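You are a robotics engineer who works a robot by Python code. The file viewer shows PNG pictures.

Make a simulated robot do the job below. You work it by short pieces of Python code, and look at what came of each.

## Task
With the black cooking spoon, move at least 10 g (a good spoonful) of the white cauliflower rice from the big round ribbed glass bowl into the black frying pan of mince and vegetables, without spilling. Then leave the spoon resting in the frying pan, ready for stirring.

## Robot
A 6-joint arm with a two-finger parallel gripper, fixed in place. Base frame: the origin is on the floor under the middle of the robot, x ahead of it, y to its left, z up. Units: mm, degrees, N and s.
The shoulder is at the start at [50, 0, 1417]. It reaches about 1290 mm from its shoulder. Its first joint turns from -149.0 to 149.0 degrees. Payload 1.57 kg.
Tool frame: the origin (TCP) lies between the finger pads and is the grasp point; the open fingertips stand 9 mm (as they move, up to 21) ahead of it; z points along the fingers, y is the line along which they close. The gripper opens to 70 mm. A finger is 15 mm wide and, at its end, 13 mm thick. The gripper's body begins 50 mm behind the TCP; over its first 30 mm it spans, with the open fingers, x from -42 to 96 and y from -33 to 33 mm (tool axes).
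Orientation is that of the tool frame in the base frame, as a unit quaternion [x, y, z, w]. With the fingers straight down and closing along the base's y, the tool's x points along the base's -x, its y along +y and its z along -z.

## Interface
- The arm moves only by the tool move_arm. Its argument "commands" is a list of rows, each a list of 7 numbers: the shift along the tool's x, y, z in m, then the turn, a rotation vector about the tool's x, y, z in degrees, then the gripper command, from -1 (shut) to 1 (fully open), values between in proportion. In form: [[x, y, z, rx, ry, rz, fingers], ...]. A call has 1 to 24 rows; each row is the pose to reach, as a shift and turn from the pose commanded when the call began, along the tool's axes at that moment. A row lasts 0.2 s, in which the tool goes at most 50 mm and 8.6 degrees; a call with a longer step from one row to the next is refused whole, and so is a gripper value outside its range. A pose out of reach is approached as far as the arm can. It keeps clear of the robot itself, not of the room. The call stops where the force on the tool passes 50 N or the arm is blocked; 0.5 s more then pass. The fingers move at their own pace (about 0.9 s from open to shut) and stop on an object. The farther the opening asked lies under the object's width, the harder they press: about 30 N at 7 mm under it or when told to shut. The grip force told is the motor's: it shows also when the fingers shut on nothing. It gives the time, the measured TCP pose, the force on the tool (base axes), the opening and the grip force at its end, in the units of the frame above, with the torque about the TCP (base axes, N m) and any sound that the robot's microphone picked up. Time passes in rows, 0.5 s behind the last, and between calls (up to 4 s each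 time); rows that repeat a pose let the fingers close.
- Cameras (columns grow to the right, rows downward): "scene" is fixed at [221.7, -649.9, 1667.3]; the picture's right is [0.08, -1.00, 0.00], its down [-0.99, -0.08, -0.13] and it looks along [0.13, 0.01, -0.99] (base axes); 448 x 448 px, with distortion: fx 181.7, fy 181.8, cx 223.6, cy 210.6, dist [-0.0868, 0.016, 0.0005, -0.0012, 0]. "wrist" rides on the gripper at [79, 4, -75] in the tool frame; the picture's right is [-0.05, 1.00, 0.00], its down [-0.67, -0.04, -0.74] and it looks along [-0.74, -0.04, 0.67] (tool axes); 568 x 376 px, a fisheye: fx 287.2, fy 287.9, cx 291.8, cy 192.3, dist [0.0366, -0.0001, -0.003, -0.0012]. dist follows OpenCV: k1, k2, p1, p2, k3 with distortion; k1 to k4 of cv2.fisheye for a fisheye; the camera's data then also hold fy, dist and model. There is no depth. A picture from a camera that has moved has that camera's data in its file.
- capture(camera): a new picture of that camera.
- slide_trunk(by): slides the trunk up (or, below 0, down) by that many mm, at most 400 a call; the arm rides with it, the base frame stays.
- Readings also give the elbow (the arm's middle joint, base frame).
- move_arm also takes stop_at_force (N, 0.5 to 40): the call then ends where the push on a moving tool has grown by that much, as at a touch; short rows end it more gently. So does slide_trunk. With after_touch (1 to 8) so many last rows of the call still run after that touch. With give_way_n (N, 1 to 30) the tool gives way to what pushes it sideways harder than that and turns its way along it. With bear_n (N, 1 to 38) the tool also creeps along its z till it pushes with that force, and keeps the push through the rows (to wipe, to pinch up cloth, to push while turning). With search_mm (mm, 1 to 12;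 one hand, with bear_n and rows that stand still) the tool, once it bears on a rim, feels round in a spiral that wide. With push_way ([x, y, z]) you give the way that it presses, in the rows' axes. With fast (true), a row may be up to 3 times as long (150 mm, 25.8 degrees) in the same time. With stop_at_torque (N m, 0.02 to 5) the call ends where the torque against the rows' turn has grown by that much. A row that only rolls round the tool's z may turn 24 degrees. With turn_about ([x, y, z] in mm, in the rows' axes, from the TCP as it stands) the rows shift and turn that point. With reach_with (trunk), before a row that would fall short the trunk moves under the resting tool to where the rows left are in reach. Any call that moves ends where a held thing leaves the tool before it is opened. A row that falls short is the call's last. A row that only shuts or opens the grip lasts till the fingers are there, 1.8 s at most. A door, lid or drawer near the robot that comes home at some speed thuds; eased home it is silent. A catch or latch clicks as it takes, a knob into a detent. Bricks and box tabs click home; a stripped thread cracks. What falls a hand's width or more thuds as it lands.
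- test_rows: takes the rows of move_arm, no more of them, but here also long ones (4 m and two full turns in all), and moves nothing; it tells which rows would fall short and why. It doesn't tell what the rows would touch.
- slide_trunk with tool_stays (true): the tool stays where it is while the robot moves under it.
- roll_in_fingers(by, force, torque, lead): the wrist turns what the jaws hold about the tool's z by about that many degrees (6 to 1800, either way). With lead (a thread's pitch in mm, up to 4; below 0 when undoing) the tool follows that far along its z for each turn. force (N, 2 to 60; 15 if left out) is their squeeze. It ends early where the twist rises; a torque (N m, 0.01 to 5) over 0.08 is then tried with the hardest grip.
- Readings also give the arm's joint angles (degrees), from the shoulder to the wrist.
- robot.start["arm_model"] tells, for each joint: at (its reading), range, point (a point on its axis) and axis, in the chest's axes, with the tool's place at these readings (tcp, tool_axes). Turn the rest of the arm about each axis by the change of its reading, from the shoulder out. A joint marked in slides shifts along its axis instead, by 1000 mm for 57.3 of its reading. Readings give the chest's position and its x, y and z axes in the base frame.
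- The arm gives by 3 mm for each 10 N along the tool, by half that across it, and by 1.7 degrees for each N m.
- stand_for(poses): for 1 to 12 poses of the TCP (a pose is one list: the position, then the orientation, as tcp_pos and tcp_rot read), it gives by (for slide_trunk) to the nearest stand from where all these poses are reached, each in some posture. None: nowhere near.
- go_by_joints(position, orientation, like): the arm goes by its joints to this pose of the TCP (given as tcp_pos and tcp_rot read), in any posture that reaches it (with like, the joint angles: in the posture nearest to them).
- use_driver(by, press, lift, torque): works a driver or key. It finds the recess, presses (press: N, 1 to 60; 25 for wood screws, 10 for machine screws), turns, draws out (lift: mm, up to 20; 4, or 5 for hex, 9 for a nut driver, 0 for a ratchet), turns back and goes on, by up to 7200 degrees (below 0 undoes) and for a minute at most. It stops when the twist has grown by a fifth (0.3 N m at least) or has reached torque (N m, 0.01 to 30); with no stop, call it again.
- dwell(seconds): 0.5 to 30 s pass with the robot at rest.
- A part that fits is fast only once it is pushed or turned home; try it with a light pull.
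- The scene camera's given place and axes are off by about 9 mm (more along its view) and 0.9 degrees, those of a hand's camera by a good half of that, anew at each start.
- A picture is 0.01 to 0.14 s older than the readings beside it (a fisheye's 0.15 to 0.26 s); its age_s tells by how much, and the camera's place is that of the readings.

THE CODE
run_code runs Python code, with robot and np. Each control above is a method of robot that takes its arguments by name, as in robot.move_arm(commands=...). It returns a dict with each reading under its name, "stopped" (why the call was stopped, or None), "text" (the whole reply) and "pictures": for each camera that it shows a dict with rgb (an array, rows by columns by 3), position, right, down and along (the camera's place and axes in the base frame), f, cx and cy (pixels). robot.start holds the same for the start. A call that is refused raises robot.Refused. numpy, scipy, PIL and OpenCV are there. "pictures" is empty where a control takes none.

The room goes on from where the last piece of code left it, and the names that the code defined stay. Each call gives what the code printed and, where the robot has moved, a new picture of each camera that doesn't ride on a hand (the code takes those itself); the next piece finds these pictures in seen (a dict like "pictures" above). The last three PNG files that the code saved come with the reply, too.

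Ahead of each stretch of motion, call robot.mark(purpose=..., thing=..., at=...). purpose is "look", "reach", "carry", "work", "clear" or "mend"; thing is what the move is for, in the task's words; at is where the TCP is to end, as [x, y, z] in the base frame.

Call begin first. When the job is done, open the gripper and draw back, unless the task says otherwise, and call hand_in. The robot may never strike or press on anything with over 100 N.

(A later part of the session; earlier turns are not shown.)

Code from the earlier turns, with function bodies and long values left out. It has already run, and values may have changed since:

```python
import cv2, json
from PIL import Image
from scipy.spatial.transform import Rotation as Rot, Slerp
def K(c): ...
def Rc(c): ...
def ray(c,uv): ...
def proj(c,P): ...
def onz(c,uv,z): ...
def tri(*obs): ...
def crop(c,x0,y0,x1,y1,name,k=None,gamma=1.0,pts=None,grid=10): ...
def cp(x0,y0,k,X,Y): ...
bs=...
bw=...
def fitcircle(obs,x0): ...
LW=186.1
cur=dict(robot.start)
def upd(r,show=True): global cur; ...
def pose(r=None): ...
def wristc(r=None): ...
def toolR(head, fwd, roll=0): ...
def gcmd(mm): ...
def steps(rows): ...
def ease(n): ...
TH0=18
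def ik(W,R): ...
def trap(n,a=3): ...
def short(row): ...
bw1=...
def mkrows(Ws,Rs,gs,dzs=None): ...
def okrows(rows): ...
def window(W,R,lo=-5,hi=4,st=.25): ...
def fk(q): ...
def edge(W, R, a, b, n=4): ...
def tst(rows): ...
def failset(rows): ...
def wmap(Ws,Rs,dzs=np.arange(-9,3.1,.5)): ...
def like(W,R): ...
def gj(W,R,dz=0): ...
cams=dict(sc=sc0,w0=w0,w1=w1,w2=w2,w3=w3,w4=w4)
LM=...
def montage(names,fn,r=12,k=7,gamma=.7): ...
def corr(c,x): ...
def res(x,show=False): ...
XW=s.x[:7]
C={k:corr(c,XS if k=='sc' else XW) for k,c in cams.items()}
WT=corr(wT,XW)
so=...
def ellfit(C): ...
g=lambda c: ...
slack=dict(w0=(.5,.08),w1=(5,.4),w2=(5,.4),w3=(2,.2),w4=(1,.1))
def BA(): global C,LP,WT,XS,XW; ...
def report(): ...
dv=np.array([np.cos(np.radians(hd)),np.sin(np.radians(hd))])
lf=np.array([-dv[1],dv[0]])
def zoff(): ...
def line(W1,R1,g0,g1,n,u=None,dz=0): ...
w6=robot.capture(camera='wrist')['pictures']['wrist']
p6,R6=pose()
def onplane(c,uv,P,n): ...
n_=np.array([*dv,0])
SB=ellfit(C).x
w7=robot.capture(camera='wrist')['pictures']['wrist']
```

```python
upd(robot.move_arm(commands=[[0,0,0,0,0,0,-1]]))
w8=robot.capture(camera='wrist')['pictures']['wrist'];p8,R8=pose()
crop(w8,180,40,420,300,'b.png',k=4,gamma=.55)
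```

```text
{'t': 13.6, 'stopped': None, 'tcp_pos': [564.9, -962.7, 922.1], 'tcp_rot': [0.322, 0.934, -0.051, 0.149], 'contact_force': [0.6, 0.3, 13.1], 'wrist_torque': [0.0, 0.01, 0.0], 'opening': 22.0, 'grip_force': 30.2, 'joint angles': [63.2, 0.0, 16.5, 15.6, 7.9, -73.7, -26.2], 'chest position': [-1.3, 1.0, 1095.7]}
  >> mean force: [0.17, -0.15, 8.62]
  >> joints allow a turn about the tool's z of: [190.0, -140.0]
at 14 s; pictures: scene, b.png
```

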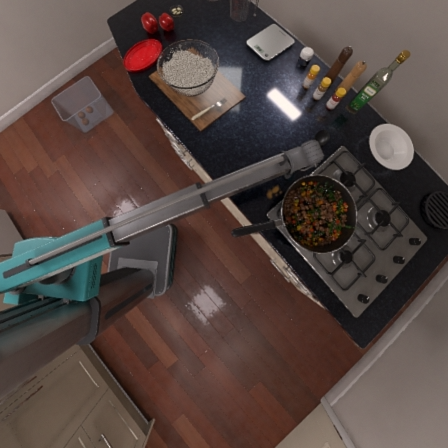

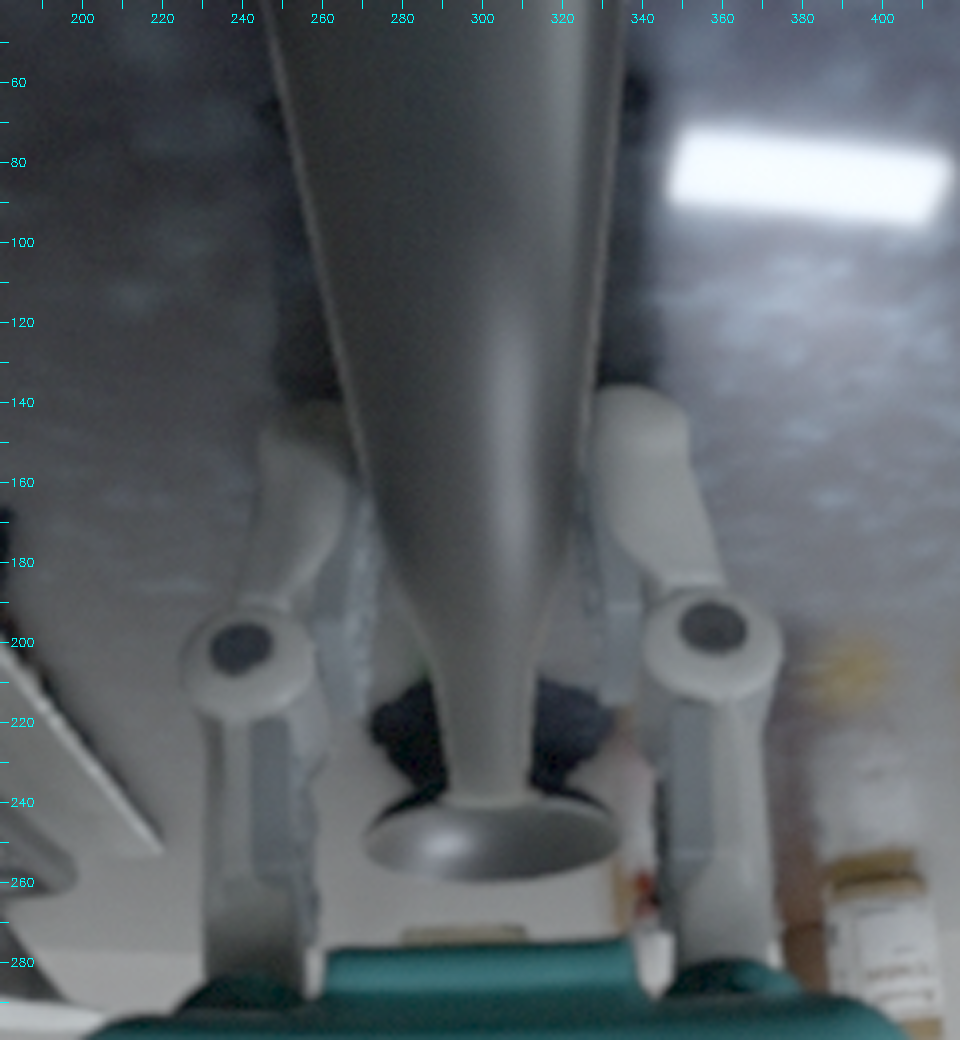

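```python
robot.mark(purpose='carry',thing='black cooking spoon',at=[565,-963,1194])
upd(robot.slide_trunk(by=275))
w9=robot.capture(camera='wrist')['pictures']['wrist'];p9,R9=pose()
crop(w9,180,40,420,300,'b.png',k=4,gamma=.55)
def ortho(c,z,cx,cy,half=150,res=1.0):
    a=np.arange(-half,half,res);X,Y=np.meshgrid(a,a,indexing='ij')
    Z=z if np.ndim(z) else np.full(X.shape,z)
    uv=proj(c,np.c_[cx-X.ravel(),cy-Y.ravel(),Z.ravel()]).astype(np.float32)
    return cv2.remap(c['rgb'],uv[:,0].reshape(X.shape),uv[:,1].reshape(X.shape),cv2.INTER_CUBIC)
im=np.vstack([np.hstack([ortho(C[k],z,954,-431) for k in ['sc','w0','w1','w2']]) for z in [1016,980,960]])
for i in range(3):
    for j in range(4): cv2.circle(im,(150+300*j,150+300*i),[135,122,112][i],(255,0,255),1)
Image.fromarray(im).save('a.png')
```

```text
{'t': 17.3, 'stopped': None, 'tcp_pos': [565.3, -964.8, 1194.4], 'tcp_rot': [0.322, 0.934, -0.051, 0.148], 'contact_force': [0.1, 0.2, -0.2], 'wrist_torque': [0.02, 0.02, -0.03], 'opening': 22.0, 'grip_force': 30.0, 'joint angles': [63.1, 0.0, 16.6, 15.6, 7.8, -73.9, -26.2], 'chest position': [-0.4, -0.5, 1371.9]}
at 17 s; pictures: scene, b.png, a.png
```

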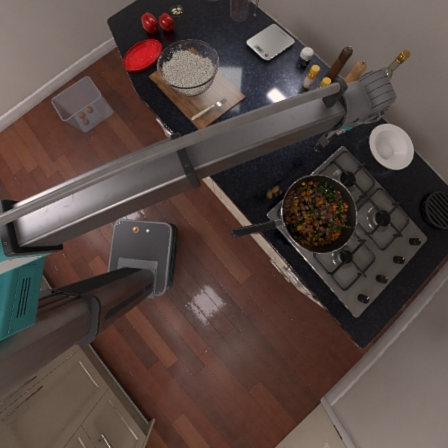

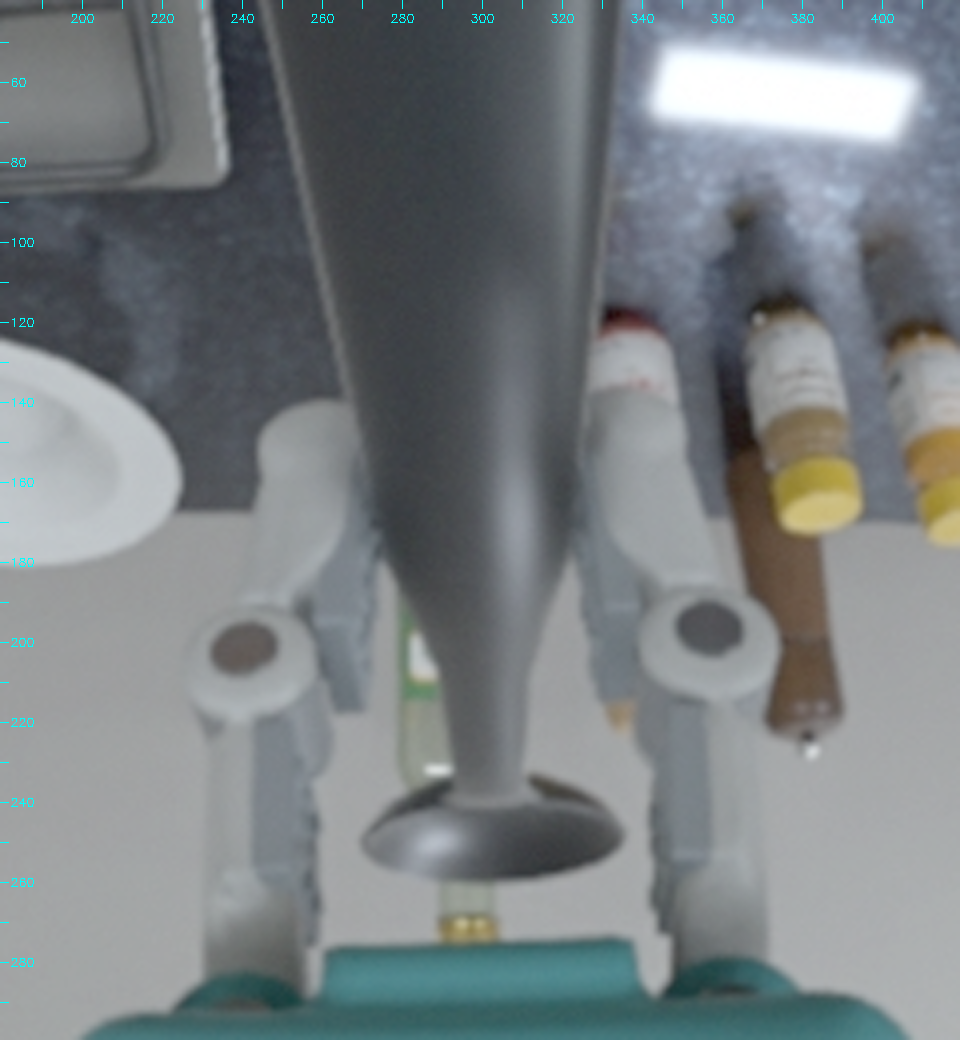

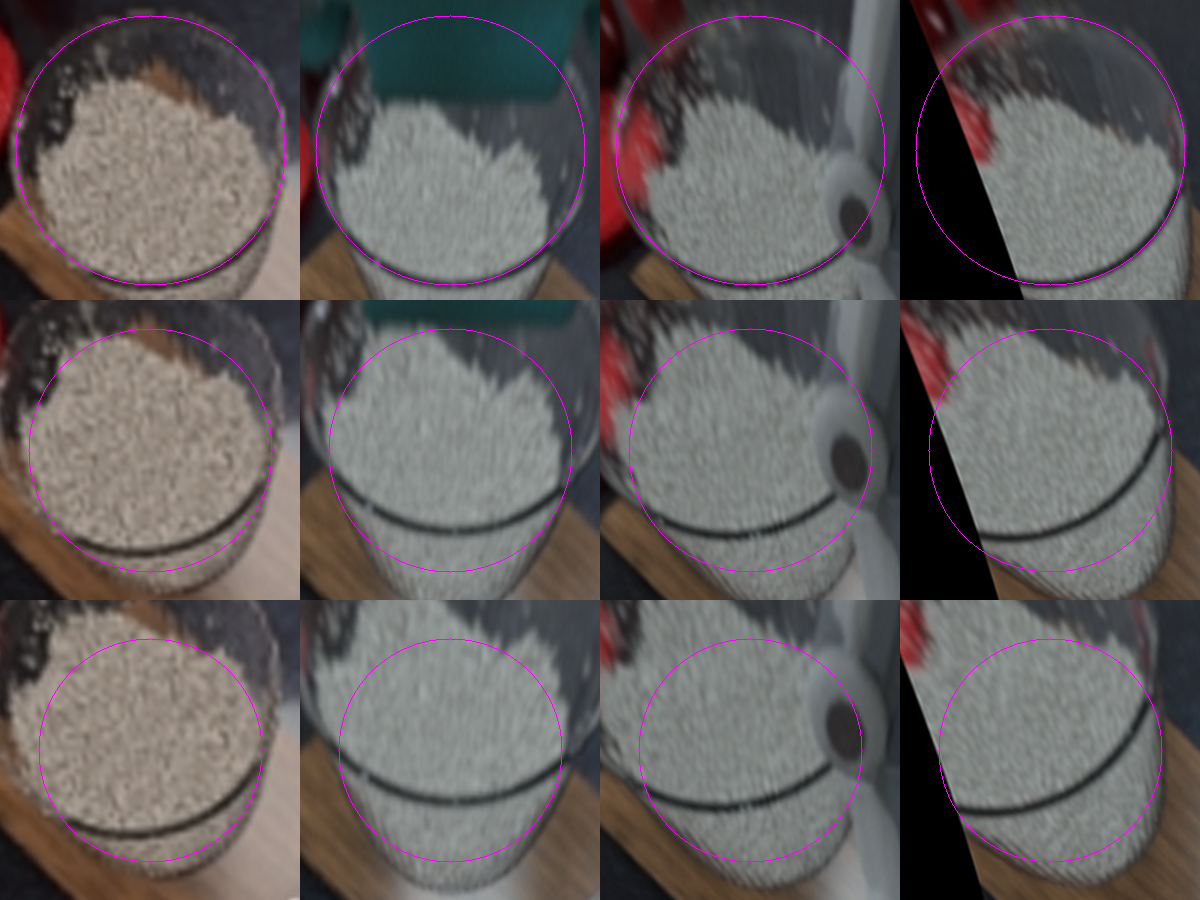

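```python
BC=np.array([953,-428.]);HD=25.
# spoon points relative to the wrist centre, spoon level: (ahead, left, up)
SP=dict(tip=[279.5,0,-184],mid=[230.5,0,-184],bot=[230.5,0,-199],neck=[181,0,-191],fing=[64,0,-199],end=[-35,0,-199])
def spR(head,phi,roll=0): return Rot.from_euler('ZYX',[head,phi,roll],degrees=True)
RG=toolR(0,TH0)
def spose(head,phi,roll=0): return spR(head,phi,roll)*RG
def wfor(pt,xy,head,phi,roll=0): return np.array(xy[:2])-spR(head,phi,roll).apply(SP[pt])[:2]
def spts(r=None):
    R=pose(r)[1]*RG.inv();W=wristc(r);return {k:W+R.apply(v) for k,v in SP.items()},R.as_euler('ZYX',degrees=True)
hv=np.array([np.cos(np.radians(HD)),np.sin(np.radians(HD))])
We=wfor('tip',BC-25*hv,HD,45);Re=spose(HD,45)
print(We,ik(We,Re))
q0=np.array(cur['joint angles']);q1=np.array(like(We,Re))
for x in np.linspace(0,1,9):
    p,R=fk(q0+(q1-q0)*x);p=p+cur['chest position'];print(spts(dict(tcp_pos=p,tcp_rot=R.as_quat()))[0]['tip'])
pe=np.array([*We,wristc()[2]])+Re.apply([0,0,LW])
robot.mark(purpose='carry',thing='black cooking spoon',at=[float(x) for x in pe])
gj(We,Re)
print(spts())
w10=robot.capture(camera='wrist')['pictures']['wrist']
crop(w10,0,0,568,376,'a.png',k=2,gamma=.8,grid=20)
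```

```text
[ 869.14 -467.1 ] [  29.69  942.96  -22.58 -105.21  -57.75]
[  740.88 -1101.25  1187.37]
[  803.31 -1018.87  1162.65]
[ 853.56 -933.58 1138.8 ]
[ 891.88 -847.01 1116.45]
[ 918.78 -760.62 1096.16]
[ 935.04 -675.71 1078.44]
[ 941.63 -593.34 1063.71]
[ 939.62 -514.3  1052.29]
[ 930.17 -439.15 1044.37]
{'t': 20.5, 'stopped': None, 'tcp_pos': [793.3, -502.8, 1207.4], 'tcp_rot': [-0.209, 0.95, -0.051, -0.226], 'contact_force': [0.0, -0.3, -1.4], 'wrist_torque': [-0.01, 0.03, 0.03], 'opening': 22.0, 'grip_force': 29.8, 'joint angles': [29.7, 0.0, 13.7, 12.8, -22.4, -105.0, -57.5], 'chest position': [0.0, -0.7, 1372.2]}
took 3.1999999999999993 err [0.73 0.01 1.83] [-0.04 -0.25 -0.15]
({'tip': array([ 931.94, -439.03, 1046.02]), 'mid': array([ 900.35, -453.57, 1080.54]), 'bot': array([ 890.77, -458.03, 1069.9 ]), 'neck': array([ 863.97, -470.34, 1110.45]), 'fing': array([ 783.43, -507.42, 1187.21]), 'end': array([ 719.61, -536.79, 1256.96])}, array([24.71, 44.79, -0.2 ]))
at 21 s; pictures: scene, a.png
```

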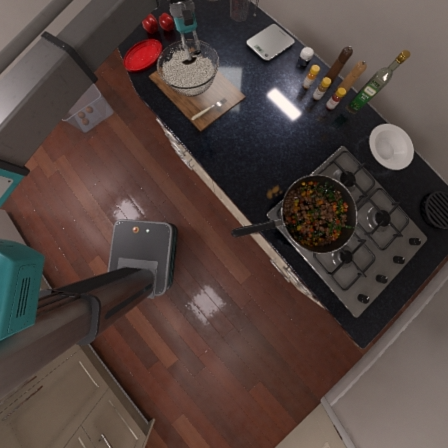

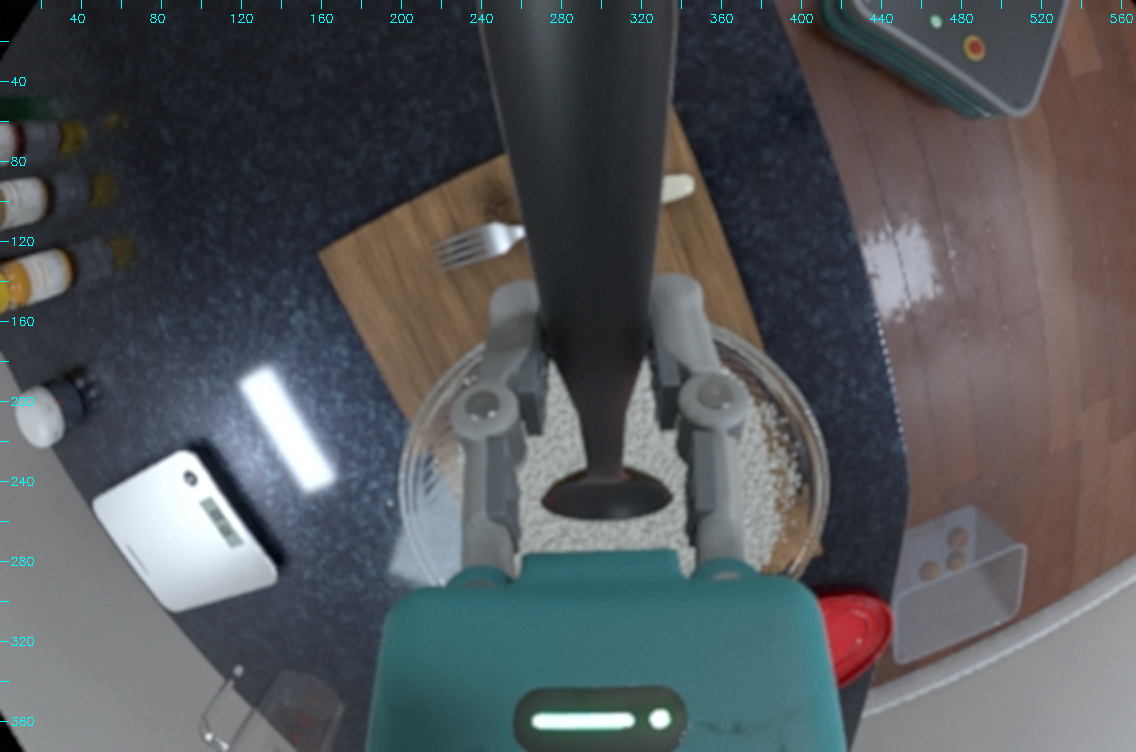

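```python
cams['w10']=w10;slack['w10']=(2,.2);cams['w9']=w9;slack['w9']=(1,.1)
LM['bc2']['w10']=(159,127.3);LM['fork']['w10']=(346.5,92);LM['btn']['w10']=(95,239)
LM['mill2']['w9']=cp(180,40,4,809,750);LM['hob']['w9']=cp(180,40,4,225,181)
montage(['bc2','fork','btn','mill2','hob'],'b.png',r=10,k=6)
crop(w10,190,140,430,300,'a.png',k=5)
s10=seen['scene'];crop(s10,140,0,240,100,'c.png',k=9)
```

```text
at 21 s; pictures: b.png, a.png, c.png
```

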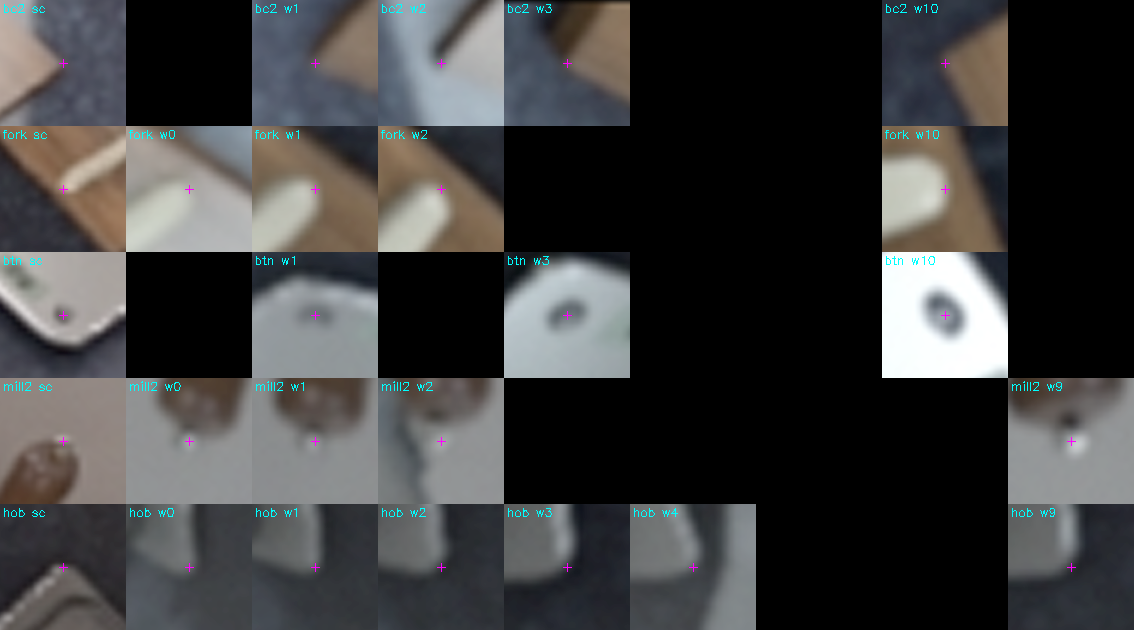

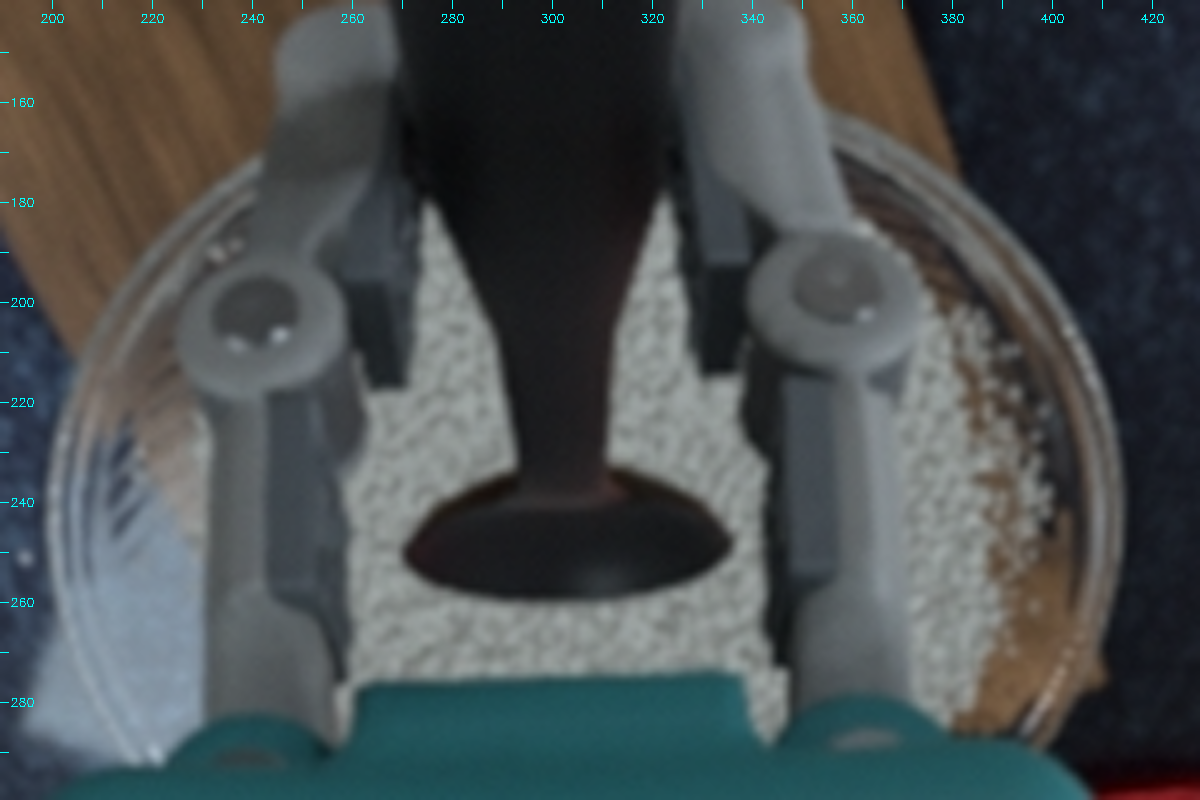

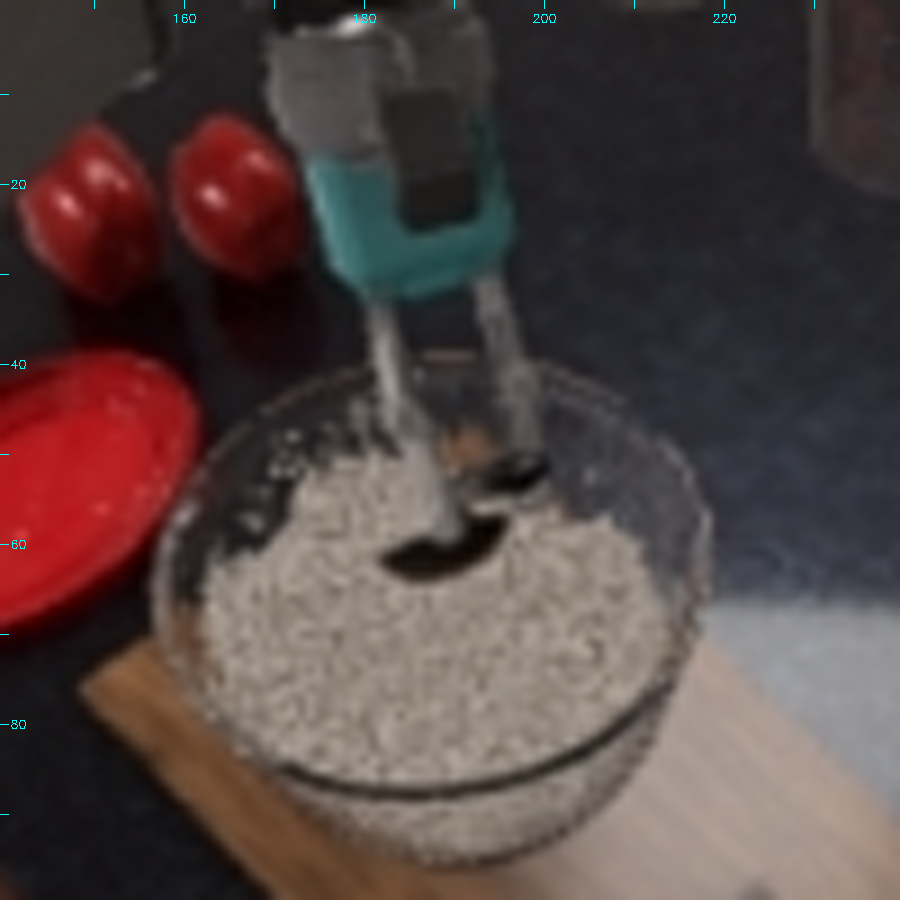

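```python
LM['btn']['w10']=(94.8,238.8);LM['mill2']['w9']=cp(180,40,4,811,750)
BA();report()
b10=[cp(190,140,5,*p) for p in [(255,168),(180,225),(110,320),(65,430),(53,520),(62,620),(95,700),(135,757),(840,122),(930,172),(1020,255),(1075,340),(1112,450),(1118,550),(1098,650),(1055,730)]]
print(fitcircle([(C['sc'],bs),(C['w0'],bw),(C['w1'],bw1),(C['w10'],b10)],[950,-430,1015,130]))
print(fitcircle([(C['sc'],bs),(C['w10'],b10)],[950,-430,1015,130]))
print('grain',tri((C['w10'],cp(190,140,5,25,557)),(C['w2'],(445,165))))
print('spoon L',tri((C['w10'],cp(190,140,5,733,545)),(C['sc'],cp(140,0,9,380,560))))
im=np.vstack([np.hstack([ortho(C[k],z,954,-431) for k in ['sc','w0','w1','w10']]) for z in [995,985,975]])
for i in range(3):
    for j in range(4): cv2.circle(im,(150+300*j,150+300*i),115,(255,0,255),1)
Image.fromarray(im).save('a.png')
# outline of the bowl's belly in w0, w1
for nm,pts in [('w0',[cp(190,120,5,*p) for p in [(575,428),(460,445),(400,490),(345,555),(690,460),(760,520),(810,585)]]),('w1',[cp(370,120,6,*p) for p in [(118,350),(180,270),(290,195),(430,163),(540,185),(640,250)]])]:
    out=[]
    for z in [915,925,935,950,965,980,995]:
        out.append((z,round(min(np.linalg.norm(onz(C[nm],uv,z)[:2]-[953,-430]) for uv in pts))))
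    print(nm,out)
```

```text
[-1.38 -1.04 -9.82  0.16 -0.45  0.49 -0.2 ] [ -1.92   2.38 -14.54  -0.2   -0.07   0.45  -0.09] [  8.02  33.89 -17.66   8.02  45.94 -26.02] 0.2597339729769661
[[-0.16  0.07 -0.02 -0.02 -0.05 -0.02]
 [ 1.49 -0.76  2.11  0.05  0.14  0.12]
 [-2.14  1.42 -0.    0.35  0.05  0.14]
 [ 1.19  0.02 -1.71  0.06  0.27 -0.22]
 [ 0.38 -0.31 -0.11  0.01  0.03  0.02]
 [-0.17 -0.7   0.39  0.06 -0.03 -0.02]
 [-0.1  -0.02  0.4  -0.06 -0.05 -0.01]
 [-0.03  0.5  -0.25 -0.06 -0.    0.04]]
{'bc1': array([ 684.76, -501.18,  906.44]), 'bc2': array([ 885.39, -700.7 ,  908.62]), 'fork': array([ 739.26, -455.99,  913.47]), 'mill1': array([  984.24, -1192.89,  1071.08]), 'mill2': array([ 1053.92, -1133.38,  1071.79]), 'oil': array([  895.28, -1247.1 ,  1188.73]), 'btn': array([1142.98, -796.58,  918.45]), 'hob': array([  676.98, -1181.96,   899.88]), 'cap3': array([  998.13, -1009.82,  1000.66]), 'cap1': array([  890.82, -1128.19,   999.34])}
spot2 (array([ 424.05, -884.27,  895.99]), [0.1, 0.6, 0.6])
spoon end (array([ 491.01, -904.68,  895.14]), [2.4, 1.8, 2.0])
pan (array([  326.06, -1008.68,  1006.62,   151.13]), np.float64(0.7050755038935715))
bowl (array([ 953.06, -432.12, 1017.41,  135.86]), np.float64(2.220419444472592))
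[  698.99 -1071.     912.35   -42.9      0.04     1.37    49.2     32.88] 1.2411275623527651
(array([ 946.16, -433.09, 1021.44,  135.13]), np.float64(2.6397980208246774))
(array([ 939.01, -435.62, 1031.3 ,  132.67]), np.float64(1.0691199328672538))
grain (array([1087.59, -593.33,  896.63]), [0.2, 0.2])
spoon L (array([ 879.36, -430.03, 1085.63]), [0.5, 0.5])
w0 [(915, 81), (925, 90), (935, 94), (950, 102), (965, 109), (980, 114), (995, 123)]
w1 [(915, 86), (925, 95), (935, 102), (950, 109), (965, 114), (980, 123), (995, 136)]
at 21 s; pictures: a.png
```

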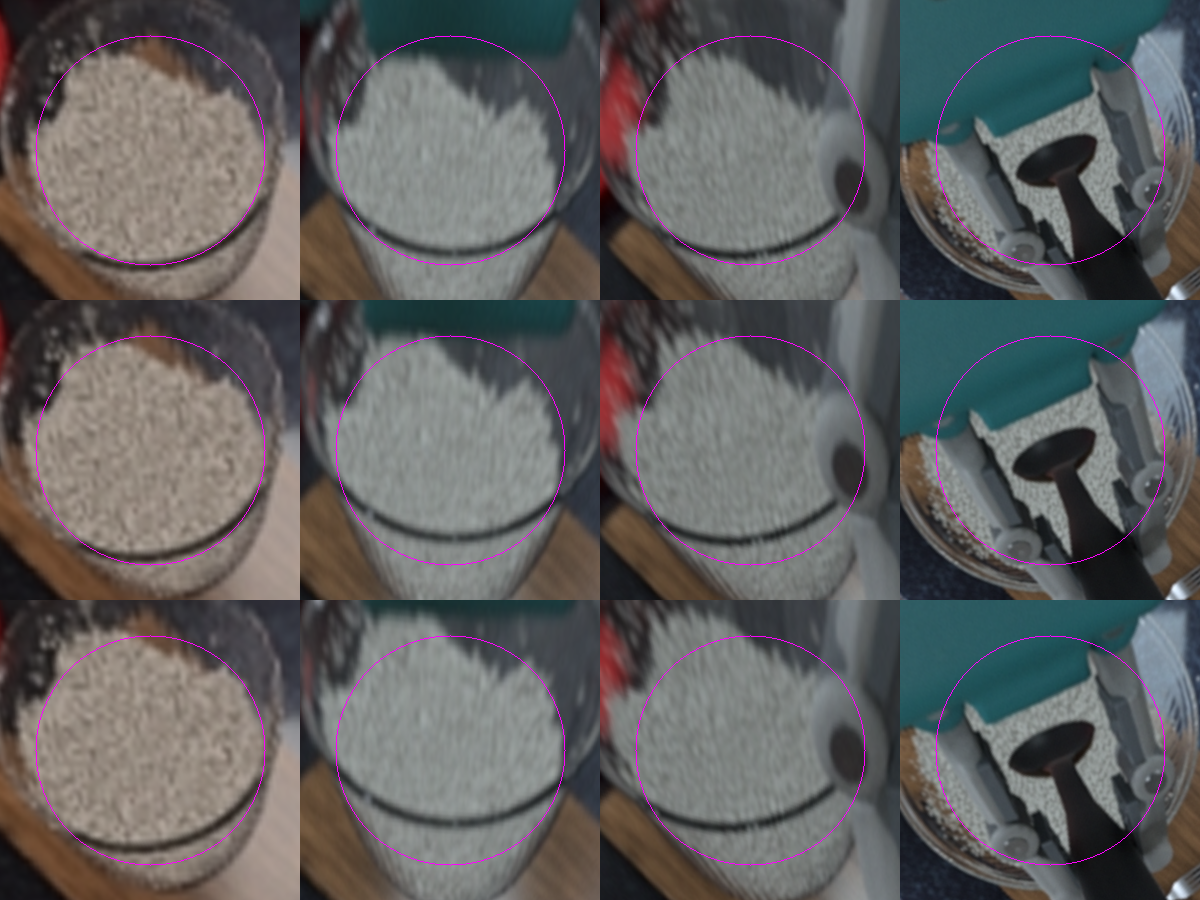

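```python
BC=np.array([944,-434.])
robot.mark(purpose='work',thing='cauliflower rice',at=[793,-503,1117])
upd(robot.slide_trunk(by=-90,stop_at_force=4))
print(spts())
w11=robot.capture(camera='wrist')['pictures']['wrist']
crop(w11,0,0,568,376,'a.png',k=2,gamma=.8,grid=20);crop(w11,240,170,360,290,'b.png',k=8)
```

```text
{'t': 26.8, 'stopped': None, 'tcp_pos': [792.8, -503.0, 1116.3], 'tcp_rot': [-0.209, 0.95, -0.05, -0.227], 'contact_force': [0.4, 0.3, -0.1], 'wrist_torque': [0.06, -0.11, 0.01], 'opening': 22.0, 'grip_force': 29.5, 'joint angles': [29.7, 0.0, 13.7, 12.9, -22.4, -105.2, -57.5], 'chest position': [0.6, 0.5, 1283.4]}
({'tip': array([ 931.1 , -439.07,  954.69]), 'mid': array([ 899.58, -453.64,  989.27]), 'bot': array([ 889.97, -458.08,  978.64]), 'neck': array([ 863.26, -470.43, 1019.24]), 'fing': array([ 782.88, -507.59, 1096.12]), 'end': array([ 719.2 , -537.03, 1165.98])}, array([24.81, 44.88, -0.01]))
at 27 s; pictures: scene, a.png, b.png
```

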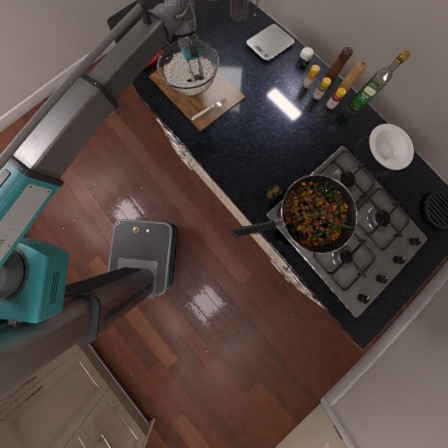

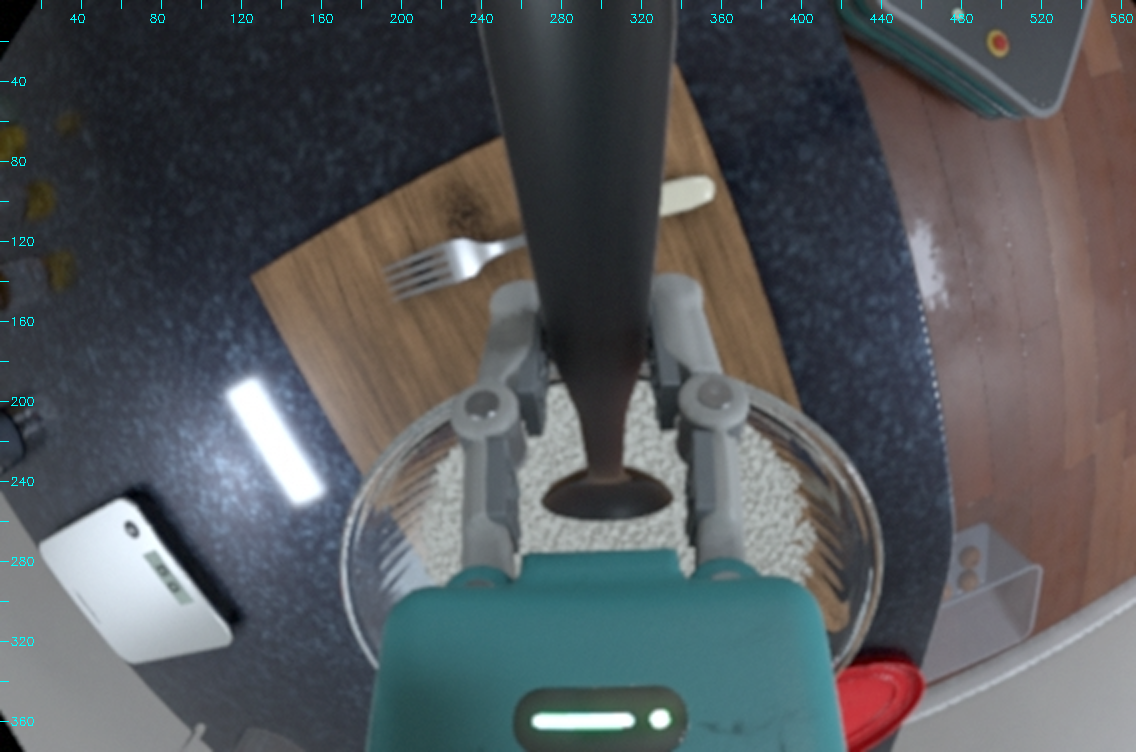

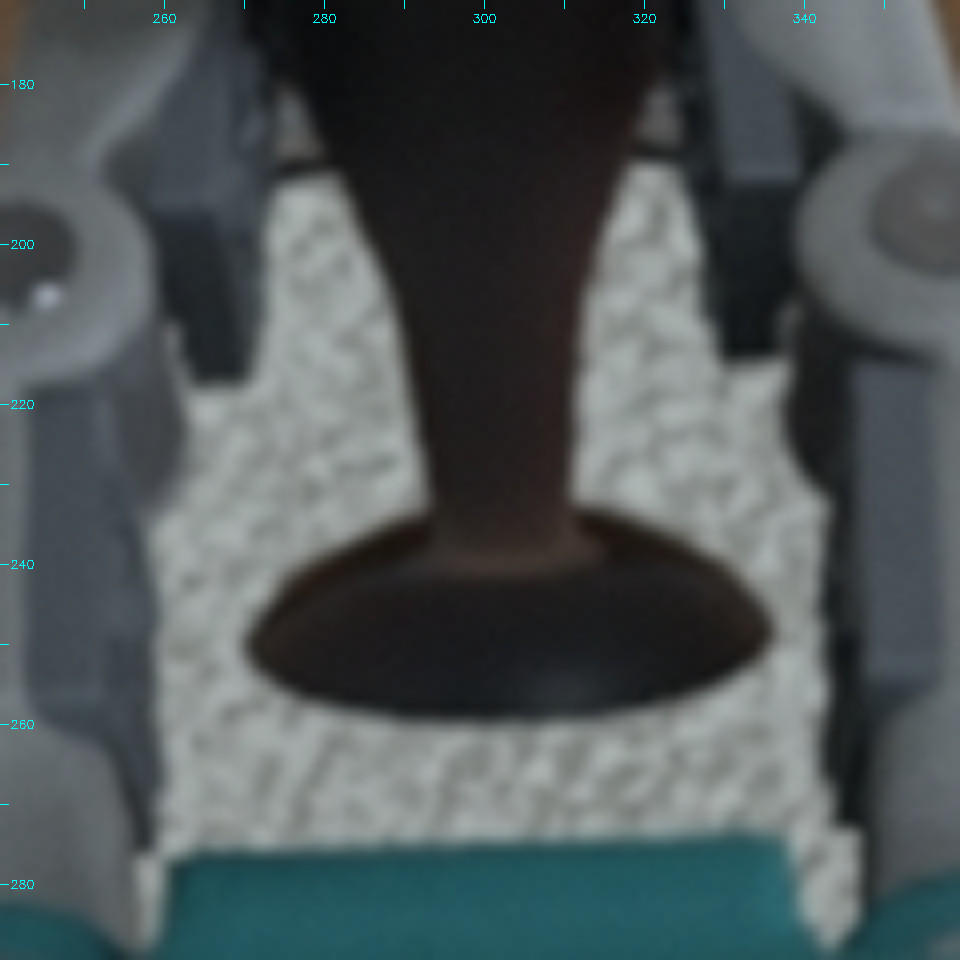

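```python
s11=seen['scene'];crop(s11,140,10,240,110,'c.png',k=9)
crop(w11,160,160,460,350,'a.png',k=4)
C['w11']=corr(w11,XW)
im=np.vstack([np.hstack([ortho(C[k],z,944,-434) for z in [985,970,955,940]]) for k in ['w10','w11']])
Image.fromarray(im).save('b.png')
```

```text
at 27 s; pictures: c.png, a.png, b.png
```

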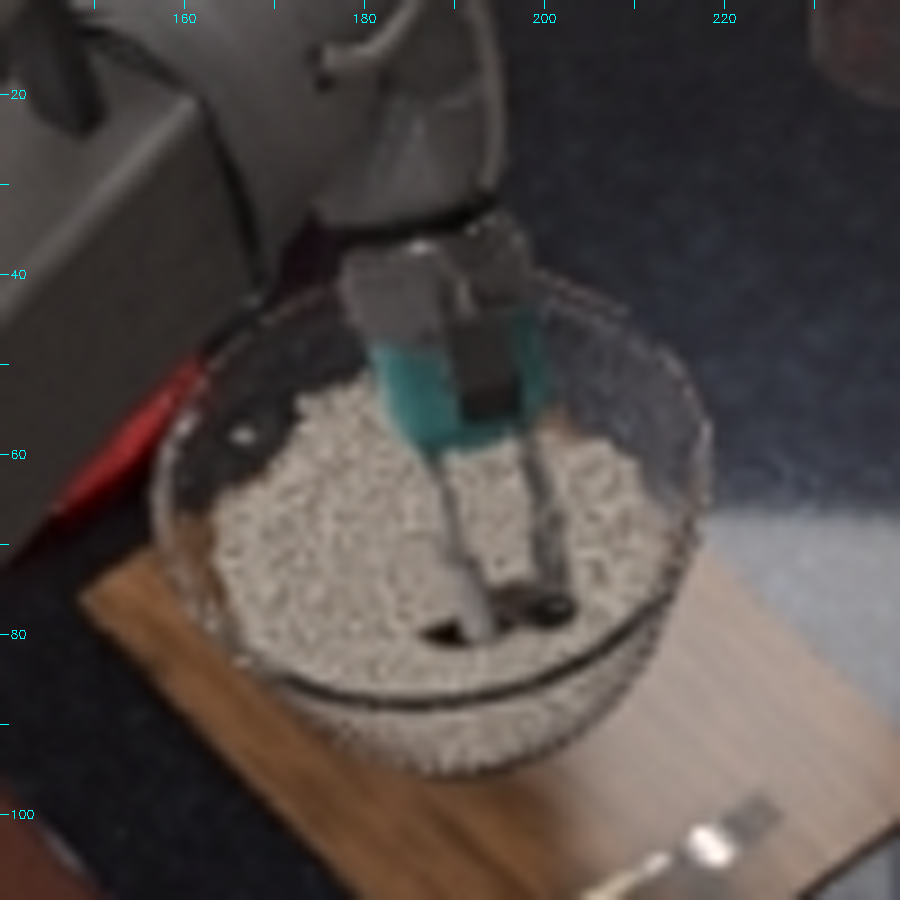

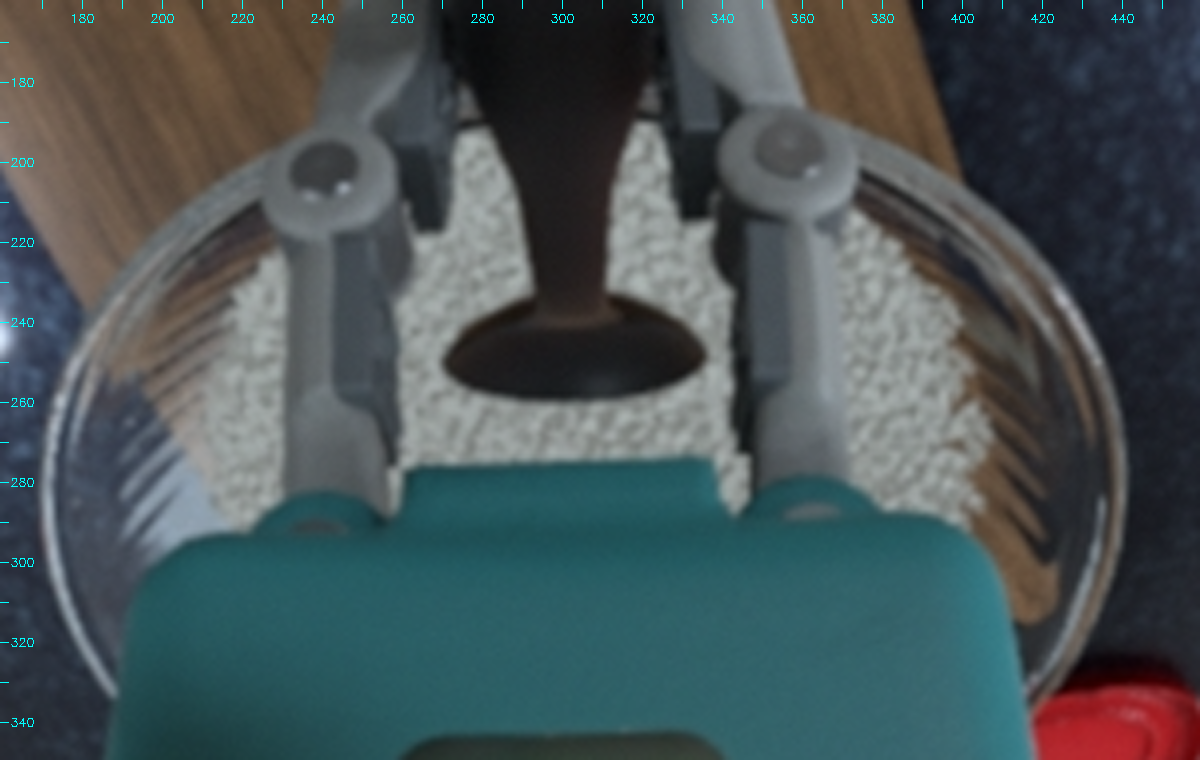

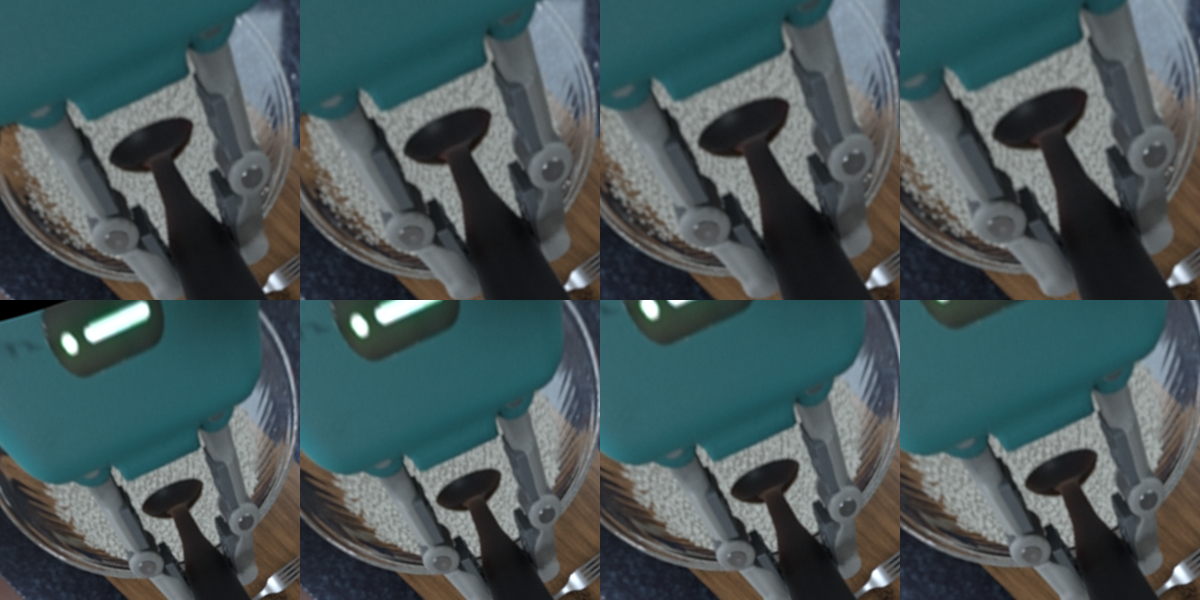

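```python
cams['w11']=w11;slack['w11']=(1.5,.15)
LM['bc2']['w11']=(125,138);LM['fork']['w11']=(357,94);LM['btn']['w11']=(65.5,264)
BA()
b11=[cp(160,160,4,*p) for p in [(270,155),(195,205),(130,272),(80,355),(52,440),(48,520),(65,600),(110,692),(840,122),(920,162),(990,220),(1060,300),(1105,385),(1124,470),(1112,560),(1080,640),(1042,695)]]
print(fitcircle([(C['w10'],b10),(C['w11'],b11)],[950,-430,1015,130]))
print(fitcircle([(C['sc'],bs[:10]),(C['w0'],bw[:2]+bw[7:]),(C['w1'],bw1[6:]),(C['w10'],b10),(C['w11'],b11)],[950,-430,1015,130]))
rz=lambda z: np.interp(z,[917,922,935,950,965,980,995,1025],[45,68,86,97,105,111,117,128])
def onwall(c,uv):
    zs=np.arange(1025,915,-.5);P=np.array([onz(c,uv,z) for z in zs]);e=np.hypot(*(P[:,:2]-BC).T)-rz(zs)
    i=np.where((e[:-1]<0)&(e[1:]>=0))[0];return P[i[0]] if len(i) else None
for p in [(235,295),(210,360),(200,440),(225,520),(905,245),(955,310),(985,420),(975,510)]: print(p,onwall(C['w11'],cp(160,160,4,*p)))
for p in [(210,530),(270,470),(305,405),(355,382),(600,440),(645,490),(665,540)]: print(p,onwall(C['sc'],cp(140,10,9,*p)))
```

```text
[-1.22 -0.59 -9.53  0.16 -0.52  0.5  -0.19] [ -1.75   1.97 -14.52  -0.19  -0.06   0.49  -0.09] [  7.88  33.71 -18.14   7.88  45.72 -26.45] 0.2660122883009281
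[[-0.16  0.05 -0.   -0.01 -0.04 -0.01]
 [ 1.02 -0.36  2.11  0.09  0.17  0.12]
 [-2.38  1.38  0.16  0.35  0.06  0.14]
 [ 1.31  0.08 -1.83  0.07  0.26 -0.24]
 [ 0.3  -0.26 -0.15  0.01  0.03  0.01]
 [-0.19 -0.66  0.39  0.06 -0.03 -0.02]
 [-0.62  0.02  0.45 -0.02 -0.06  0.02]
 [-0.04  0.49 -0.27 -0.06 -0.    0.04]
 [ 0.39  0.13  0.   -0.06 -0.01 -0.03]]
{'bc1': array([ 685.64, -501.68,  905.98]), 'bc2': array([ 885.2 , -701.7 ,  909.48]), 'fork': array([ 740.19, -456.47,  913.07]), 'mill1': array([  984.03, -1193.53,  1071.45]), 'mill2': array([ 1053.85, -1134.2 ,  1072.1 ]), 'oil': array([  895.02, -1247.51,  1189.14]), 'btn': array([1143.81, -797.58,  918.02]), 'hob': array([  676.83, -1182.26,   900.48]), 'cap3': array([  998.11, -1010.6 ,  1000.98]), 'cap1': array([  890.66, -1128.77,   999.76])}
(array([ 945.68, -433.43, 1021.34,  136.82]), np.float64(0.7351859148485764))
(array([ 946.46, -433.55, 1020.24,  136.76]), np.float64(2.1274165158633305))
(235, 295) [ 918.85 -541.15  978.  ]
(210, 360) [ 943.36 -542.81  975.  ]
(200, 440) [ 971.59 -539.21  974.5 ]
(225, 520) [1000.05 -525.54  972.  ]
(905, 245) [ 839.63 -392.36  983.5 ]
(955, 310) [ 850.81 -370.86  984.  ]
(985, 420) [ 878.02 -343.61  983.  ]
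(975, 510) [ 906.22 -328.62  983.  ]
(210, 530) [ 936.7  -316.29  998.  ]
(270, 470) [ 993.31 -334.33  982.  ]
(305, 405) [1024.75 -351.22  992.5 ]
(355, 382) [1042.78 -374.82  991.  ]
(600, 440) [1027.89 -503.66  976.  ]
(645, 490) [ 995.79 -530.36  976.5 ]
(665, 540) [ 959.37 -544.24  981.  ]
at 27 s; pictures: none, as the robot has not moved
```

```python
BC=np.array([946,-433.5]);hl=np.array([-hv[1],hv[0]])
def state():
    P,e=spts();print('tip x %.1f y %.1f z %.1f'%((P['tip'][:2]-BC)@hv,(P['tip'][:2]-BC)@hl,P['tip'][2]),'angles',e,'Wz %.1f'%wristc()[2])
def stroke(pts,dz):
    return mkrows([wfor('tip',BC+x*hv,HD,ph) for ph,x in pts],[spose(HD,ph) for ph,x in pts],[-1]*len(pts),[dz]*len(pts))
z0=zoff();print(z0)
rows=stroke([(44.5,-4),(43.8,8),(43,20)],z0);print(steps(rows),tst(rows))
robot.mark(purpose='work',thing='cauliflower rice',at=[820,-490,1090])
upd(robot.move_arm(commands=rows,stop_at_force=5));state()
w12=robot.capture(camera='wrist')['pictures']['wrist'];crop(w12,240,170,360,290,'a.png',k=7)
if cur['stopped'] is None:
    upd(robot.slide_trunk(by=-24,stop_at_force=4));state()
    w13=robot.capture(camera='wrist')['pictures']['wrist'];crop(w13,240,170,360,290,'b.png',k=7)
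```

```text
-0.25
(np.float64(11.0), np.float64(0.8)) ok
{'t': 32.9, 'stopped': None, 'tcp_pos': [821.2, -490.4, 1115.3], 'tcp_rot': [-0.213, 0.953, -0.047, -0.211], 'contact_force': [0.5, -0.8, -0.7], 'wrist_torque': [-0.05, 0.07, -0.03], 'opening': 22.0, 'grip_force': 29.6, 'joint angles': [28.5, 0.0, 14.1, 13.3, -20.6, -104.6, -56.5], 'chest position': [-0.6, -0.0, 1283.4]}
  >> joints allow a turn about the tool's z of: [220.0, -110.0]
tip x 20.5 y 1.8 z 958.9 angles [25.21 42.96  0.02] Wz 1284.0
{'t': 35.1, 'stopped': None, 'tcp_pos': [822.1, -491.1, 1089.7], 'tcp_rot': [-0.214, 0.953, -0.046, -0.207], 'contact_force': [0.2, 0.1, 1.0], 'wrist_torque': [0.05, -0.15, -0.07], 'opening': 22.0, 'grip_force': 29.8, 'joint angles': [28.6, 0.0, 14.1, 13.3, -20.2, -104.2, -56.4], 'chest position': [0.2, 0.1, 1259.2]}
tip x 22.3 y 1.1 z 934.6 angles [25.35 42.5   0.07] Wz 1259.0
at 35 s; pictures: scene, a.png, b.png
```

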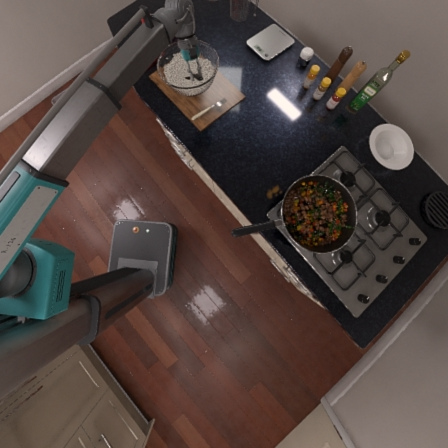

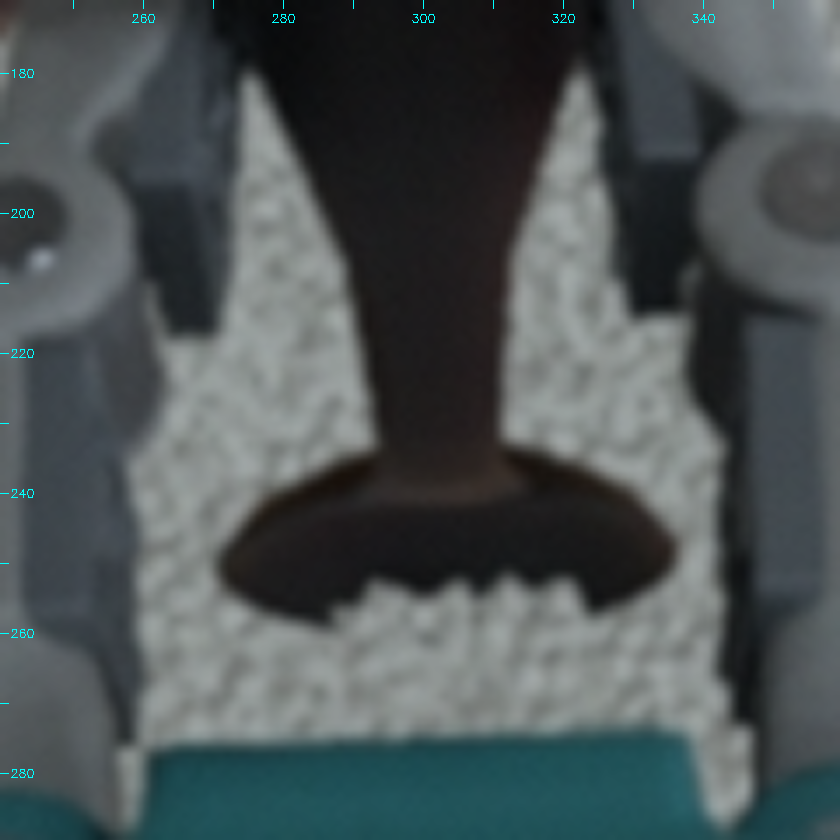

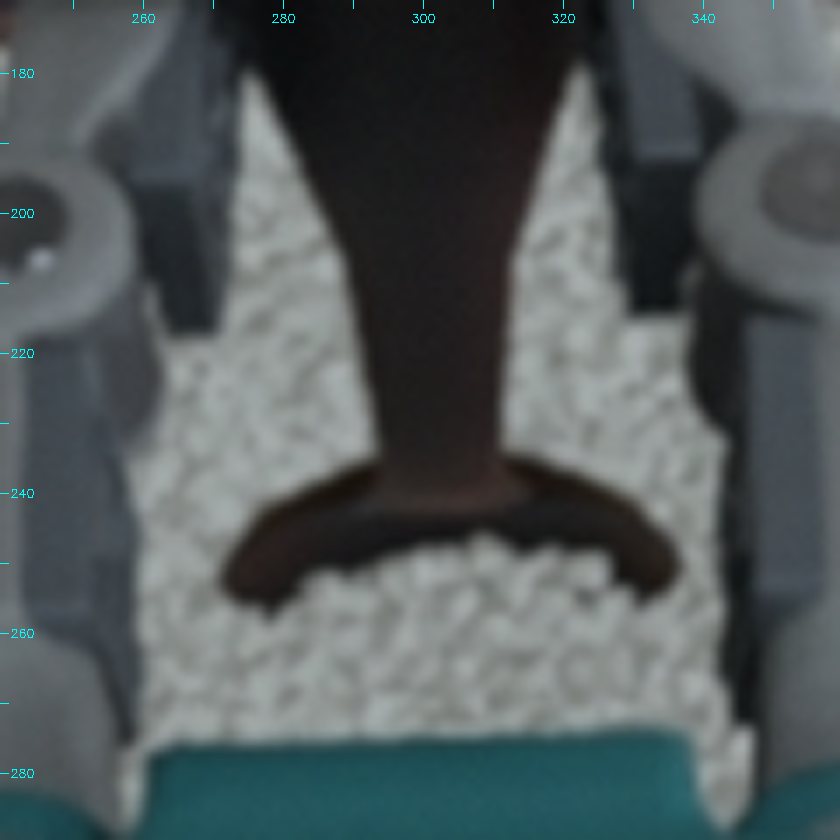

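```python
z0=zoff();print(z0)
rows=stroke([(41,33),(39,44),(37,54),(34.5,64)],z0);print(steps(rows),tst(rows))
robot.mark(purpose='work',thing='cauliflower rice',at=[842,-482,1080])
upd(robot.move_arm(commands=rows,stop_at_force=6));state()
w14=robot.capture(camera='wrist')['pictures']['wrist'];crop(w14,240,170,360,290,'a.png',k=7);crop(w14,0,0,568,376,'b.png',k=2,gamma=.8,grid=20)
```

```text
-0.25
(np.float64(7.0), np.float64(2.5)) ok
{'t': 40.9, 'stopped': None, 'tcp_pos': [841.1, -482.0, 1080.9], 'tcp_rot': [-0.21, 0.966, -0.034, -0.149], 'contact_force': [-1.3, -0.8, -0.3], 'wrist_torque': [-0.08, 0.19, -0.01], 'opening': 22.0, 'grip_force': 29.6, 'joint angles': [28.6, 0.0, 14.1, 13.3, -14.4, -100.3, -54.5], 'chest position': [-0.1, 0.4, 1259.0]}
  >> joints allow a turn about the tool's z of: [220.0, -110.0]
tip x 60.9 y -1.4 z 946.1 angles [24.43 35.58 -0.22] Wz 1258.3
at 41 s; pictures: scene, a.png, b.png
```

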